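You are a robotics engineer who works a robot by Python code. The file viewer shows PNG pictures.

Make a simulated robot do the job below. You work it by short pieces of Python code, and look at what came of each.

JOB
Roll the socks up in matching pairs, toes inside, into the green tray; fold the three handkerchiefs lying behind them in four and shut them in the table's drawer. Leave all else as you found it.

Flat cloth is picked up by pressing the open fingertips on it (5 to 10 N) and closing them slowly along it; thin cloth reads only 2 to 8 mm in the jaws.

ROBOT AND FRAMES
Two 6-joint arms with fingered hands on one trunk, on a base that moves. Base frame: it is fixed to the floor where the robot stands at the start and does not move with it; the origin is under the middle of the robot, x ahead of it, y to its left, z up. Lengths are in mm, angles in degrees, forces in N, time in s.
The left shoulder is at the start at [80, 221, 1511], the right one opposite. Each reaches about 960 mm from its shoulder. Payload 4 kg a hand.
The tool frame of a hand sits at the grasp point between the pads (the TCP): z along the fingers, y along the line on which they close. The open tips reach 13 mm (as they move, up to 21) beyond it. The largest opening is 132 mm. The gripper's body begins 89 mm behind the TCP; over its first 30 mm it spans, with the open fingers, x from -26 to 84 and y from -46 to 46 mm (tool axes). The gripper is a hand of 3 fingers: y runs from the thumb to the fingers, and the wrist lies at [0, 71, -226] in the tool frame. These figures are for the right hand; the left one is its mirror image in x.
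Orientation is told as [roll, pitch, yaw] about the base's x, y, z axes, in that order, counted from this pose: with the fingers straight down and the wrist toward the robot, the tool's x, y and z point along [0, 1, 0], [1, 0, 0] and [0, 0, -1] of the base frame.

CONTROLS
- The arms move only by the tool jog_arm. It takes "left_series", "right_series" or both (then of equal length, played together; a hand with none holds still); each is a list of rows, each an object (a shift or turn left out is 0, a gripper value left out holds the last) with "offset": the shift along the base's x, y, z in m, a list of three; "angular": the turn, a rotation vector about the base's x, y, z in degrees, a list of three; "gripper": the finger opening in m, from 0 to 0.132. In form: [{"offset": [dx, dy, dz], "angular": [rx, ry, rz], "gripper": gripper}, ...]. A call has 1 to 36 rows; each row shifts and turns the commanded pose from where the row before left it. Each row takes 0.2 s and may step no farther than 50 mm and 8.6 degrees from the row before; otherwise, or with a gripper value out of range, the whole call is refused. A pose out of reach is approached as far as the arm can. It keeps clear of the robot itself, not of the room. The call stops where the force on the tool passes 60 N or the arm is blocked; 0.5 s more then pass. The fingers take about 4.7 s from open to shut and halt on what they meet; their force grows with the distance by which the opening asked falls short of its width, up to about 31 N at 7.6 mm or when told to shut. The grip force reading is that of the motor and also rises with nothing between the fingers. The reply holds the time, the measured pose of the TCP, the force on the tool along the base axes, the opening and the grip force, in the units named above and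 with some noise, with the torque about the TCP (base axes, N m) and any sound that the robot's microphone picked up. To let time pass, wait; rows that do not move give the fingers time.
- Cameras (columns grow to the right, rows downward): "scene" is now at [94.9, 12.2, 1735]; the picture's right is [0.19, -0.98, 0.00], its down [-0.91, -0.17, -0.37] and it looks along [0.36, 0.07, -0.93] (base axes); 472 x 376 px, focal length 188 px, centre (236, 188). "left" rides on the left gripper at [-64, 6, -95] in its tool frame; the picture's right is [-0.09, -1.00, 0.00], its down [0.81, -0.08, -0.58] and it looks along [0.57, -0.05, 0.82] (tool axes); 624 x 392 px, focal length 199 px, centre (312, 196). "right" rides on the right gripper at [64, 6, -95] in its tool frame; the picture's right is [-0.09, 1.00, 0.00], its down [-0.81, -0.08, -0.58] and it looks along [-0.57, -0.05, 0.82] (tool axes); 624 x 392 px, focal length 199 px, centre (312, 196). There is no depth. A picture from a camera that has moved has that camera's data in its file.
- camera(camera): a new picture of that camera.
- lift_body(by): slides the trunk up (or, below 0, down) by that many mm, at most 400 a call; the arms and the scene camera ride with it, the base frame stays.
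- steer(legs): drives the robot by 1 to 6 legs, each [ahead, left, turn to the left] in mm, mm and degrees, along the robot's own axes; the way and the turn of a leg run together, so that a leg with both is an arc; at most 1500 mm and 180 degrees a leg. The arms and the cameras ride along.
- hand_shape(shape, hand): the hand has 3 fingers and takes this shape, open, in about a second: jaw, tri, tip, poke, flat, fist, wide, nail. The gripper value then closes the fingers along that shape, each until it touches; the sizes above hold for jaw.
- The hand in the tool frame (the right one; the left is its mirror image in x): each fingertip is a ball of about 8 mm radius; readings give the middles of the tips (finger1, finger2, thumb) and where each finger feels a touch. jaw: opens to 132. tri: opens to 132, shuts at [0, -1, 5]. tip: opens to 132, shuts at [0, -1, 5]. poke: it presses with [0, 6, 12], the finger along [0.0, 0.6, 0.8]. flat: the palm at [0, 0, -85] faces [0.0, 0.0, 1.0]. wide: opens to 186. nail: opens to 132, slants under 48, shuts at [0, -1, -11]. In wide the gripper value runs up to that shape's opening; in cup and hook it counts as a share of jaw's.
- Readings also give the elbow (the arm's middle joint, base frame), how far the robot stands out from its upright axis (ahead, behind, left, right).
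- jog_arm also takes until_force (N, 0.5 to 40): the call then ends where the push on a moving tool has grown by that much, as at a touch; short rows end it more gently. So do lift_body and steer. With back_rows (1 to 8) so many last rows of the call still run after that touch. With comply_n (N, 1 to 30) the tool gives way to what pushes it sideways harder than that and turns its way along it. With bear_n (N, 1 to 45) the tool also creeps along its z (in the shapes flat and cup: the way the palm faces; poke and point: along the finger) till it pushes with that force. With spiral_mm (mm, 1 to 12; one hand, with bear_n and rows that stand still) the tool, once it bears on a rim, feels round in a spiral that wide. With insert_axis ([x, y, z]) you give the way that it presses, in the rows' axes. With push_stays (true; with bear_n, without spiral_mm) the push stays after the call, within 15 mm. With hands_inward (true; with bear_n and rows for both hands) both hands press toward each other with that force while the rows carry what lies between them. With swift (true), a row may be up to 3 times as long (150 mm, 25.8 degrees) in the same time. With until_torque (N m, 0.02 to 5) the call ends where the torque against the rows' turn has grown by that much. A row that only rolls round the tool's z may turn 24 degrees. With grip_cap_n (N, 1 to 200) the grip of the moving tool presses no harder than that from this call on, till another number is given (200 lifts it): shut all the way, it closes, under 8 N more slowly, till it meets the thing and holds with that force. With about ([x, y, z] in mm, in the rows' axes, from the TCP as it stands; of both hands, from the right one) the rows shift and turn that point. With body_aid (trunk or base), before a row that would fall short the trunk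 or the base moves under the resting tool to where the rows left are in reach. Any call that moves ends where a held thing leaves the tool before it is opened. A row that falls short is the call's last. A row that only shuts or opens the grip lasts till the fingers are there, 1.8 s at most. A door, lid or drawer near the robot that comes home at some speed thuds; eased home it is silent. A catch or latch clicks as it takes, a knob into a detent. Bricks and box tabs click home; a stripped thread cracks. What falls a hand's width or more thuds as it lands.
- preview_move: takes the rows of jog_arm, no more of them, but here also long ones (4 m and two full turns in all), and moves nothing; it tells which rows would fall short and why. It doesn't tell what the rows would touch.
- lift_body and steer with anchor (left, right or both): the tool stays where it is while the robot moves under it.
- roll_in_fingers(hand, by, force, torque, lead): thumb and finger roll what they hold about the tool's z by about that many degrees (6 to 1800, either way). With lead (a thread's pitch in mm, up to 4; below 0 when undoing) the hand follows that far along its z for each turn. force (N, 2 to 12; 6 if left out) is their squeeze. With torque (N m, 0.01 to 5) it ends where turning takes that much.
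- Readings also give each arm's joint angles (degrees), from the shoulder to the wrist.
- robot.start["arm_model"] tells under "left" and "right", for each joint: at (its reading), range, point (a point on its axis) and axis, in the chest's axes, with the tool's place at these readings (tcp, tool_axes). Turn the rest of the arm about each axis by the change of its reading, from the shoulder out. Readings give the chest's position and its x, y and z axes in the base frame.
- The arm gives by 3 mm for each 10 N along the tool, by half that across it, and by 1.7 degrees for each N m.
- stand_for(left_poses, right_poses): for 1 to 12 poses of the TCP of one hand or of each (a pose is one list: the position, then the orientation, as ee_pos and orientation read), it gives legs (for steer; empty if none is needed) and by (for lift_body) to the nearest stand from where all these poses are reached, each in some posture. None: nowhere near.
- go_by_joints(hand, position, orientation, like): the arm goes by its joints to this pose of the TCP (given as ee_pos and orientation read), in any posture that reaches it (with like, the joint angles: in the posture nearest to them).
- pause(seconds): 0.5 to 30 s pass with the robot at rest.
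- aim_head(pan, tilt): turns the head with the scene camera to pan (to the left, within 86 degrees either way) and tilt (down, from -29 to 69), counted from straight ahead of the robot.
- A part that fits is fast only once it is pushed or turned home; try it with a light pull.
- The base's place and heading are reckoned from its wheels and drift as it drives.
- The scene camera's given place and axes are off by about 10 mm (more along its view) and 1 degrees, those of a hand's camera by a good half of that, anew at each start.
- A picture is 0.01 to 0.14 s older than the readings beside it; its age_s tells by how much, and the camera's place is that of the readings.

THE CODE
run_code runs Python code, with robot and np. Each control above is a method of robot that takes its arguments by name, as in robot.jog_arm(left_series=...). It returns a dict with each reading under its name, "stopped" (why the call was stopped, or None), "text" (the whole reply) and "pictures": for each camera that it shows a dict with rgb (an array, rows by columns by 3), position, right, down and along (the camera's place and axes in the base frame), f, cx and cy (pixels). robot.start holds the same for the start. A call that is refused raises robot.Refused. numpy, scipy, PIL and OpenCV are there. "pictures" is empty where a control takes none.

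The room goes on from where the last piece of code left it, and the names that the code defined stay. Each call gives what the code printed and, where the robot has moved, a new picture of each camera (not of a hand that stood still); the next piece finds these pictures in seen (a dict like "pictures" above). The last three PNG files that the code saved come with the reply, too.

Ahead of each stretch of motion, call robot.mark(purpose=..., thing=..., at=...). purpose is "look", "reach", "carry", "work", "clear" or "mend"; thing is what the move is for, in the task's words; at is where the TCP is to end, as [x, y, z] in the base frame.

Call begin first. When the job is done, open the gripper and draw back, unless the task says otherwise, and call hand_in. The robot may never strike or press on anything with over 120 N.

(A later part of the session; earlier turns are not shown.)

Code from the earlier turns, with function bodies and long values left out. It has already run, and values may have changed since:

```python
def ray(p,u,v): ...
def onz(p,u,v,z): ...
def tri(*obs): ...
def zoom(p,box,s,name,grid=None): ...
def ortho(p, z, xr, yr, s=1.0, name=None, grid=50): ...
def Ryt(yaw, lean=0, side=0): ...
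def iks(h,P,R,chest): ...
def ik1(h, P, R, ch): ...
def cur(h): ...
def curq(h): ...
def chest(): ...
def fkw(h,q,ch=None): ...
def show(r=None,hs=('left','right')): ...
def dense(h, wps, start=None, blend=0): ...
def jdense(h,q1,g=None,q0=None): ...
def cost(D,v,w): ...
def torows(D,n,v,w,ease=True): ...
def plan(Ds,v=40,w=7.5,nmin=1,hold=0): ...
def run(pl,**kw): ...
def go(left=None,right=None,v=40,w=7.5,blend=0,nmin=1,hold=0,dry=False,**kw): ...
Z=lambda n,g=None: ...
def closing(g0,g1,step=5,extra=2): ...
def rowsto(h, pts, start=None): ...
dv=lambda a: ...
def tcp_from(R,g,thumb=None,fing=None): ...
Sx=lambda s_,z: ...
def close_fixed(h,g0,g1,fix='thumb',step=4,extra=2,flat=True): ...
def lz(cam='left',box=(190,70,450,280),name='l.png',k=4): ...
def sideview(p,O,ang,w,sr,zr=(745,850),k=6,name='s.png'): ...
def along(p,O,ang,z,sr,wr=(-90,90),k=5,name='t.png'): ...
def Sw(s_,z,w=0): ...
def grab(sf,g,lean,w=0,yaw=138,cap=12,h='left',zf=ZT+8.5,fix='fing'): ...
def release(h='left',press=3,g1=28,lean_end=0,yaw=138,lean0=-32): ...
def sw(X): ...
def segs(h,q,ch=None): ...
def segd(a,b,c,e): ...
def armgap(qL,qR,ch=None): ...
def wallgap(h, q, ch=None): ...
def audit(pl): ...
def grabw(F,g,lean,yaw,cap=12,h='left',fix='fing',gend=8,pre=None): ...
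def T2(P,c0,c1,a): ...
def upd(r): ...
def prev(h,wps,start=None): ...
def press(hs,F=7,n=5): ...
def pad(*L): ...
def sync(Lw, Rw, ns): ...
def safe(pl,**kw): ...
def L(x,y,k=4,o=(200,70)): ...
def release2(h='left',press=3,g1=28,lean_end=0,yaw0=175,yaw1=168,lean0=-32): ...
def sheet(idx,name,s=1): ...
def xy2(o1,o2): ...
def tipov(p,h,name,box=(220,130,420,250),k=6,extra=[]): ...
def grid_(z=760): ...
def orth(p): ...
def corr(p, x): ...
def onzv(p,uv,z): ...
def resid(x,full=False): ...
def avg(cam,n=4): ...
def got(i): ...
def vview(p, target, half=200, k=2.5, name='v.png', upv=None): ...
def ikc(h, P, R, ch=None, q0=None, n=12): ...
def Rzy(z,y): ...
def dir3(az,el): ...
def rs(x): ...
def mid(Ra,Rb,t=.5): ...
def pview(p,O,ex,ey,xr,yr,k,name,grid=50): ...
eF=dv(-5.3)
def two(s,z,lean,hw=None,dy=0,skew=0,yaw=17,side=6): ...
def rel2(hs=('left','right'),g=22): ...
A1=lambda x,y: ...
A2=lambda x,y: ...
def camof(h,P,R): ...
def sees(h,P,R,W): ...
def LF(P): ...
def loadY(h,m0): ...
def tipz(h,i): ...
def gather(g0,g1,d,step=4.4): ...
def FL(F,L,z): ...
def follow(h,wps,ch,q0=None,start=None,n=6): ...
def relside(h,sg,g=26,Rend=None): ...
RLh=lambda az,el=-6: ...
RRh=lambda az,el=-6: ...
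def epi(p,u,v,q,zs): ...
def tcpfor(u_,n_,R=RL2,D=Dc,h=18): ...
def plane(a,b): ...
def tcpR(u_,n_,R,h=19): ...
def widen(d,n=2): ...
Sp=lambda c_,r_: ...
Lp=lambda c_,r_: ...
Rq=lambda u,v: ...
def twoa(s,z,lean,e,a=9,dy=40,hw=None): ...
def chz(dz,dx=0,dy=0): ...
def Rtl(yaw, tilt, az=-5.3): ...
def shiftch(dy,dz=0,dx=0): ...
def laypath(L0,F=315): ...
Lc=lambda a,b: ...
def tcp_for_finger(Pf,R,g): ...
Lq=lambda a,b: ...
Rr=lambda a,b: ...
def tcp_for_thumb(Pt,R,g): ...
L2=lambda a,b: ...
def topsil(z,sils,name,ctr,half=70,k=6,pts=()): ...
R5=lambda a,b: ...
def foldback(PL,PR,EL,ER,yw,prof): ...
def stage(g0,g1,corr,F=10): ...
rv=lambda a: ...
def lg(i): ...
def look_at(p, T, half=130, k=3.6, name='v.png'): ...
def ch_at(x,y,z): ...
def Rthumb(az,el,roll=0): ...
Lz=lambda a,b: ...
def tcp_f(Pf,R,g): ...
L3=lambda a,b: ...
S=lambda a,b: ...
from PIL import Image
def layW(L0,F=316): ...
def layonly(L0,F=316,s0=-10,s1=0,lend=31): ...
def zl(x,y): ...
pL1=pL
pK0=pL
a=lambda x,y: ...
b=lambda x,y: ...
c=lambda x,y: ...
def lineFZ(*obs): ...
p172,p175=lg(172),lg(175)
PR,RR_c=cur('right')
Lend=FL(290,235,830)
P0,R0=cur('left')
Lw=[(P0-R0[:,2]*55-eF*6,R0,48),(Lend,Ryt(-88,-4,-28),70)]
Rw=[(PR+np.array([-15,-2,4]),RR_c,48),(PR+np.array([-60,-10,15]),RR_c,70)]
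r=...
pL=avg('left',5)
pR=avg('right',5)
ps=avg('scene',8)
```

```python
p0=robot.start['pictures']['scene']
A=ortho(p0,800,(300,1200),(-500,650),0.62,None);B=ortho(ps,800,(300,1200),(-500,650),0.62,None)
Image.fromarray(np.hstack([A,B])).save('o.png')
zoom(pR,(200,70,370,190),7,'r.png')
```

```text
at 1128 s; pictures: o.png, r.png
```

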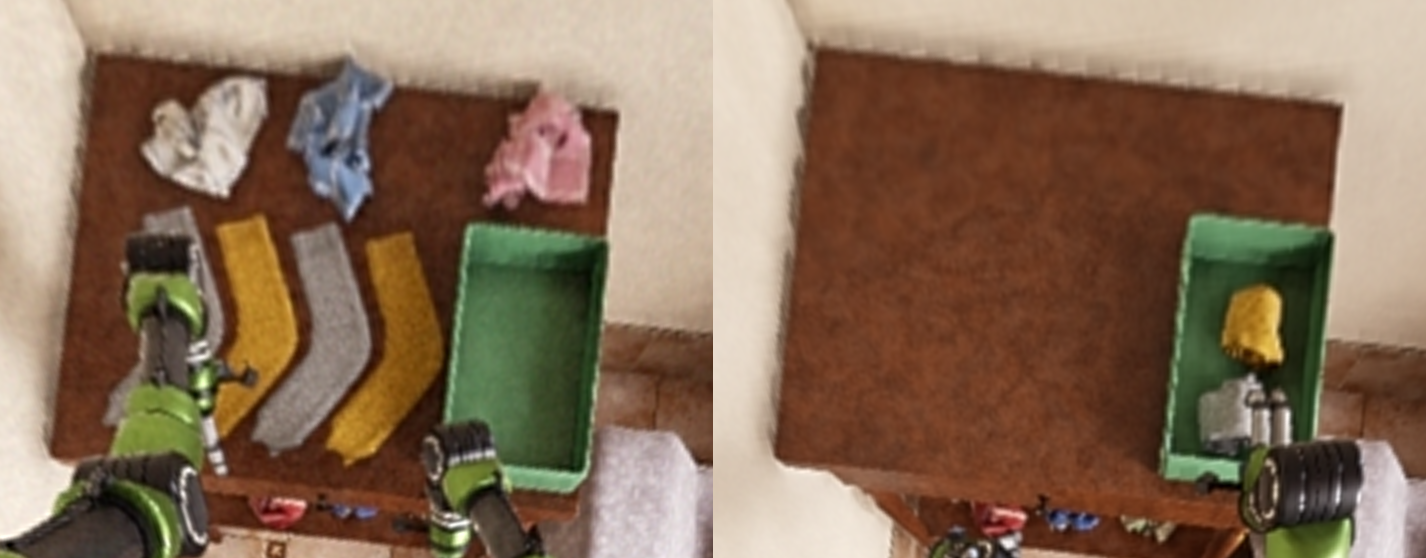

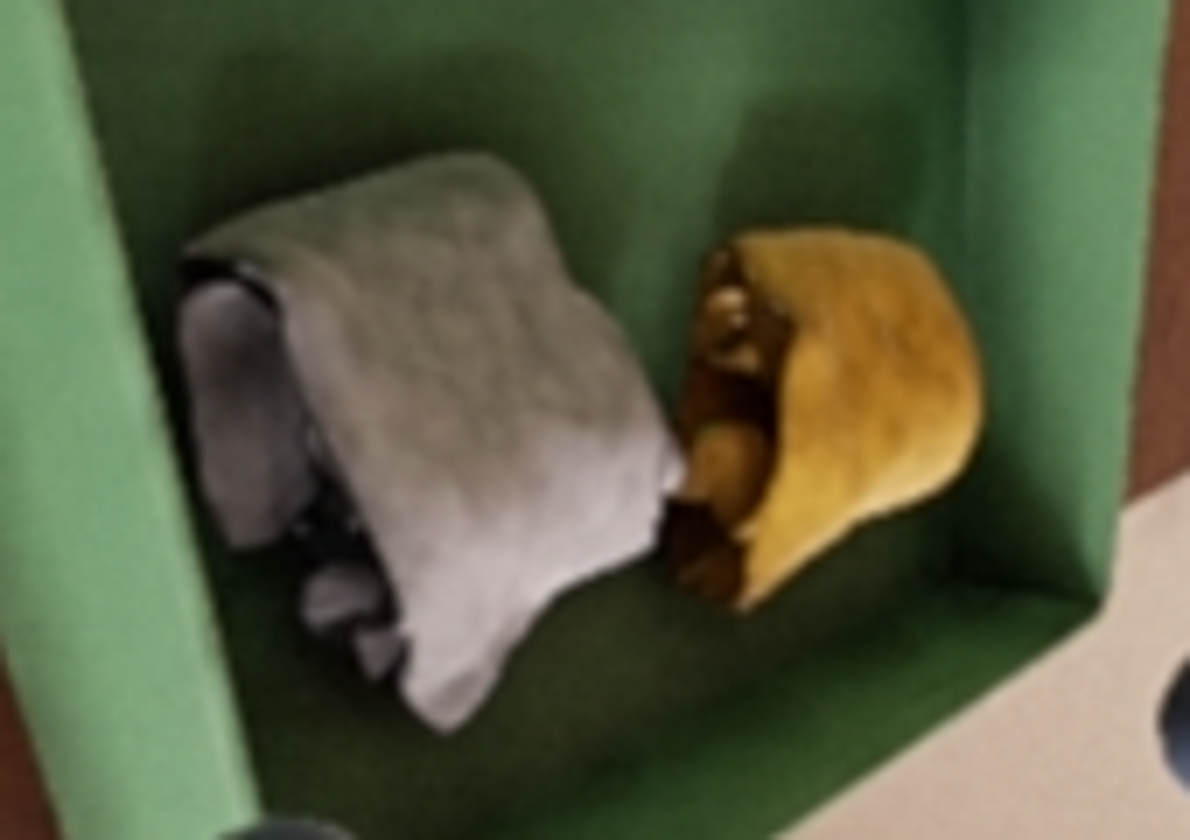

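Request:
hand_in()

```text
Handed in.
```

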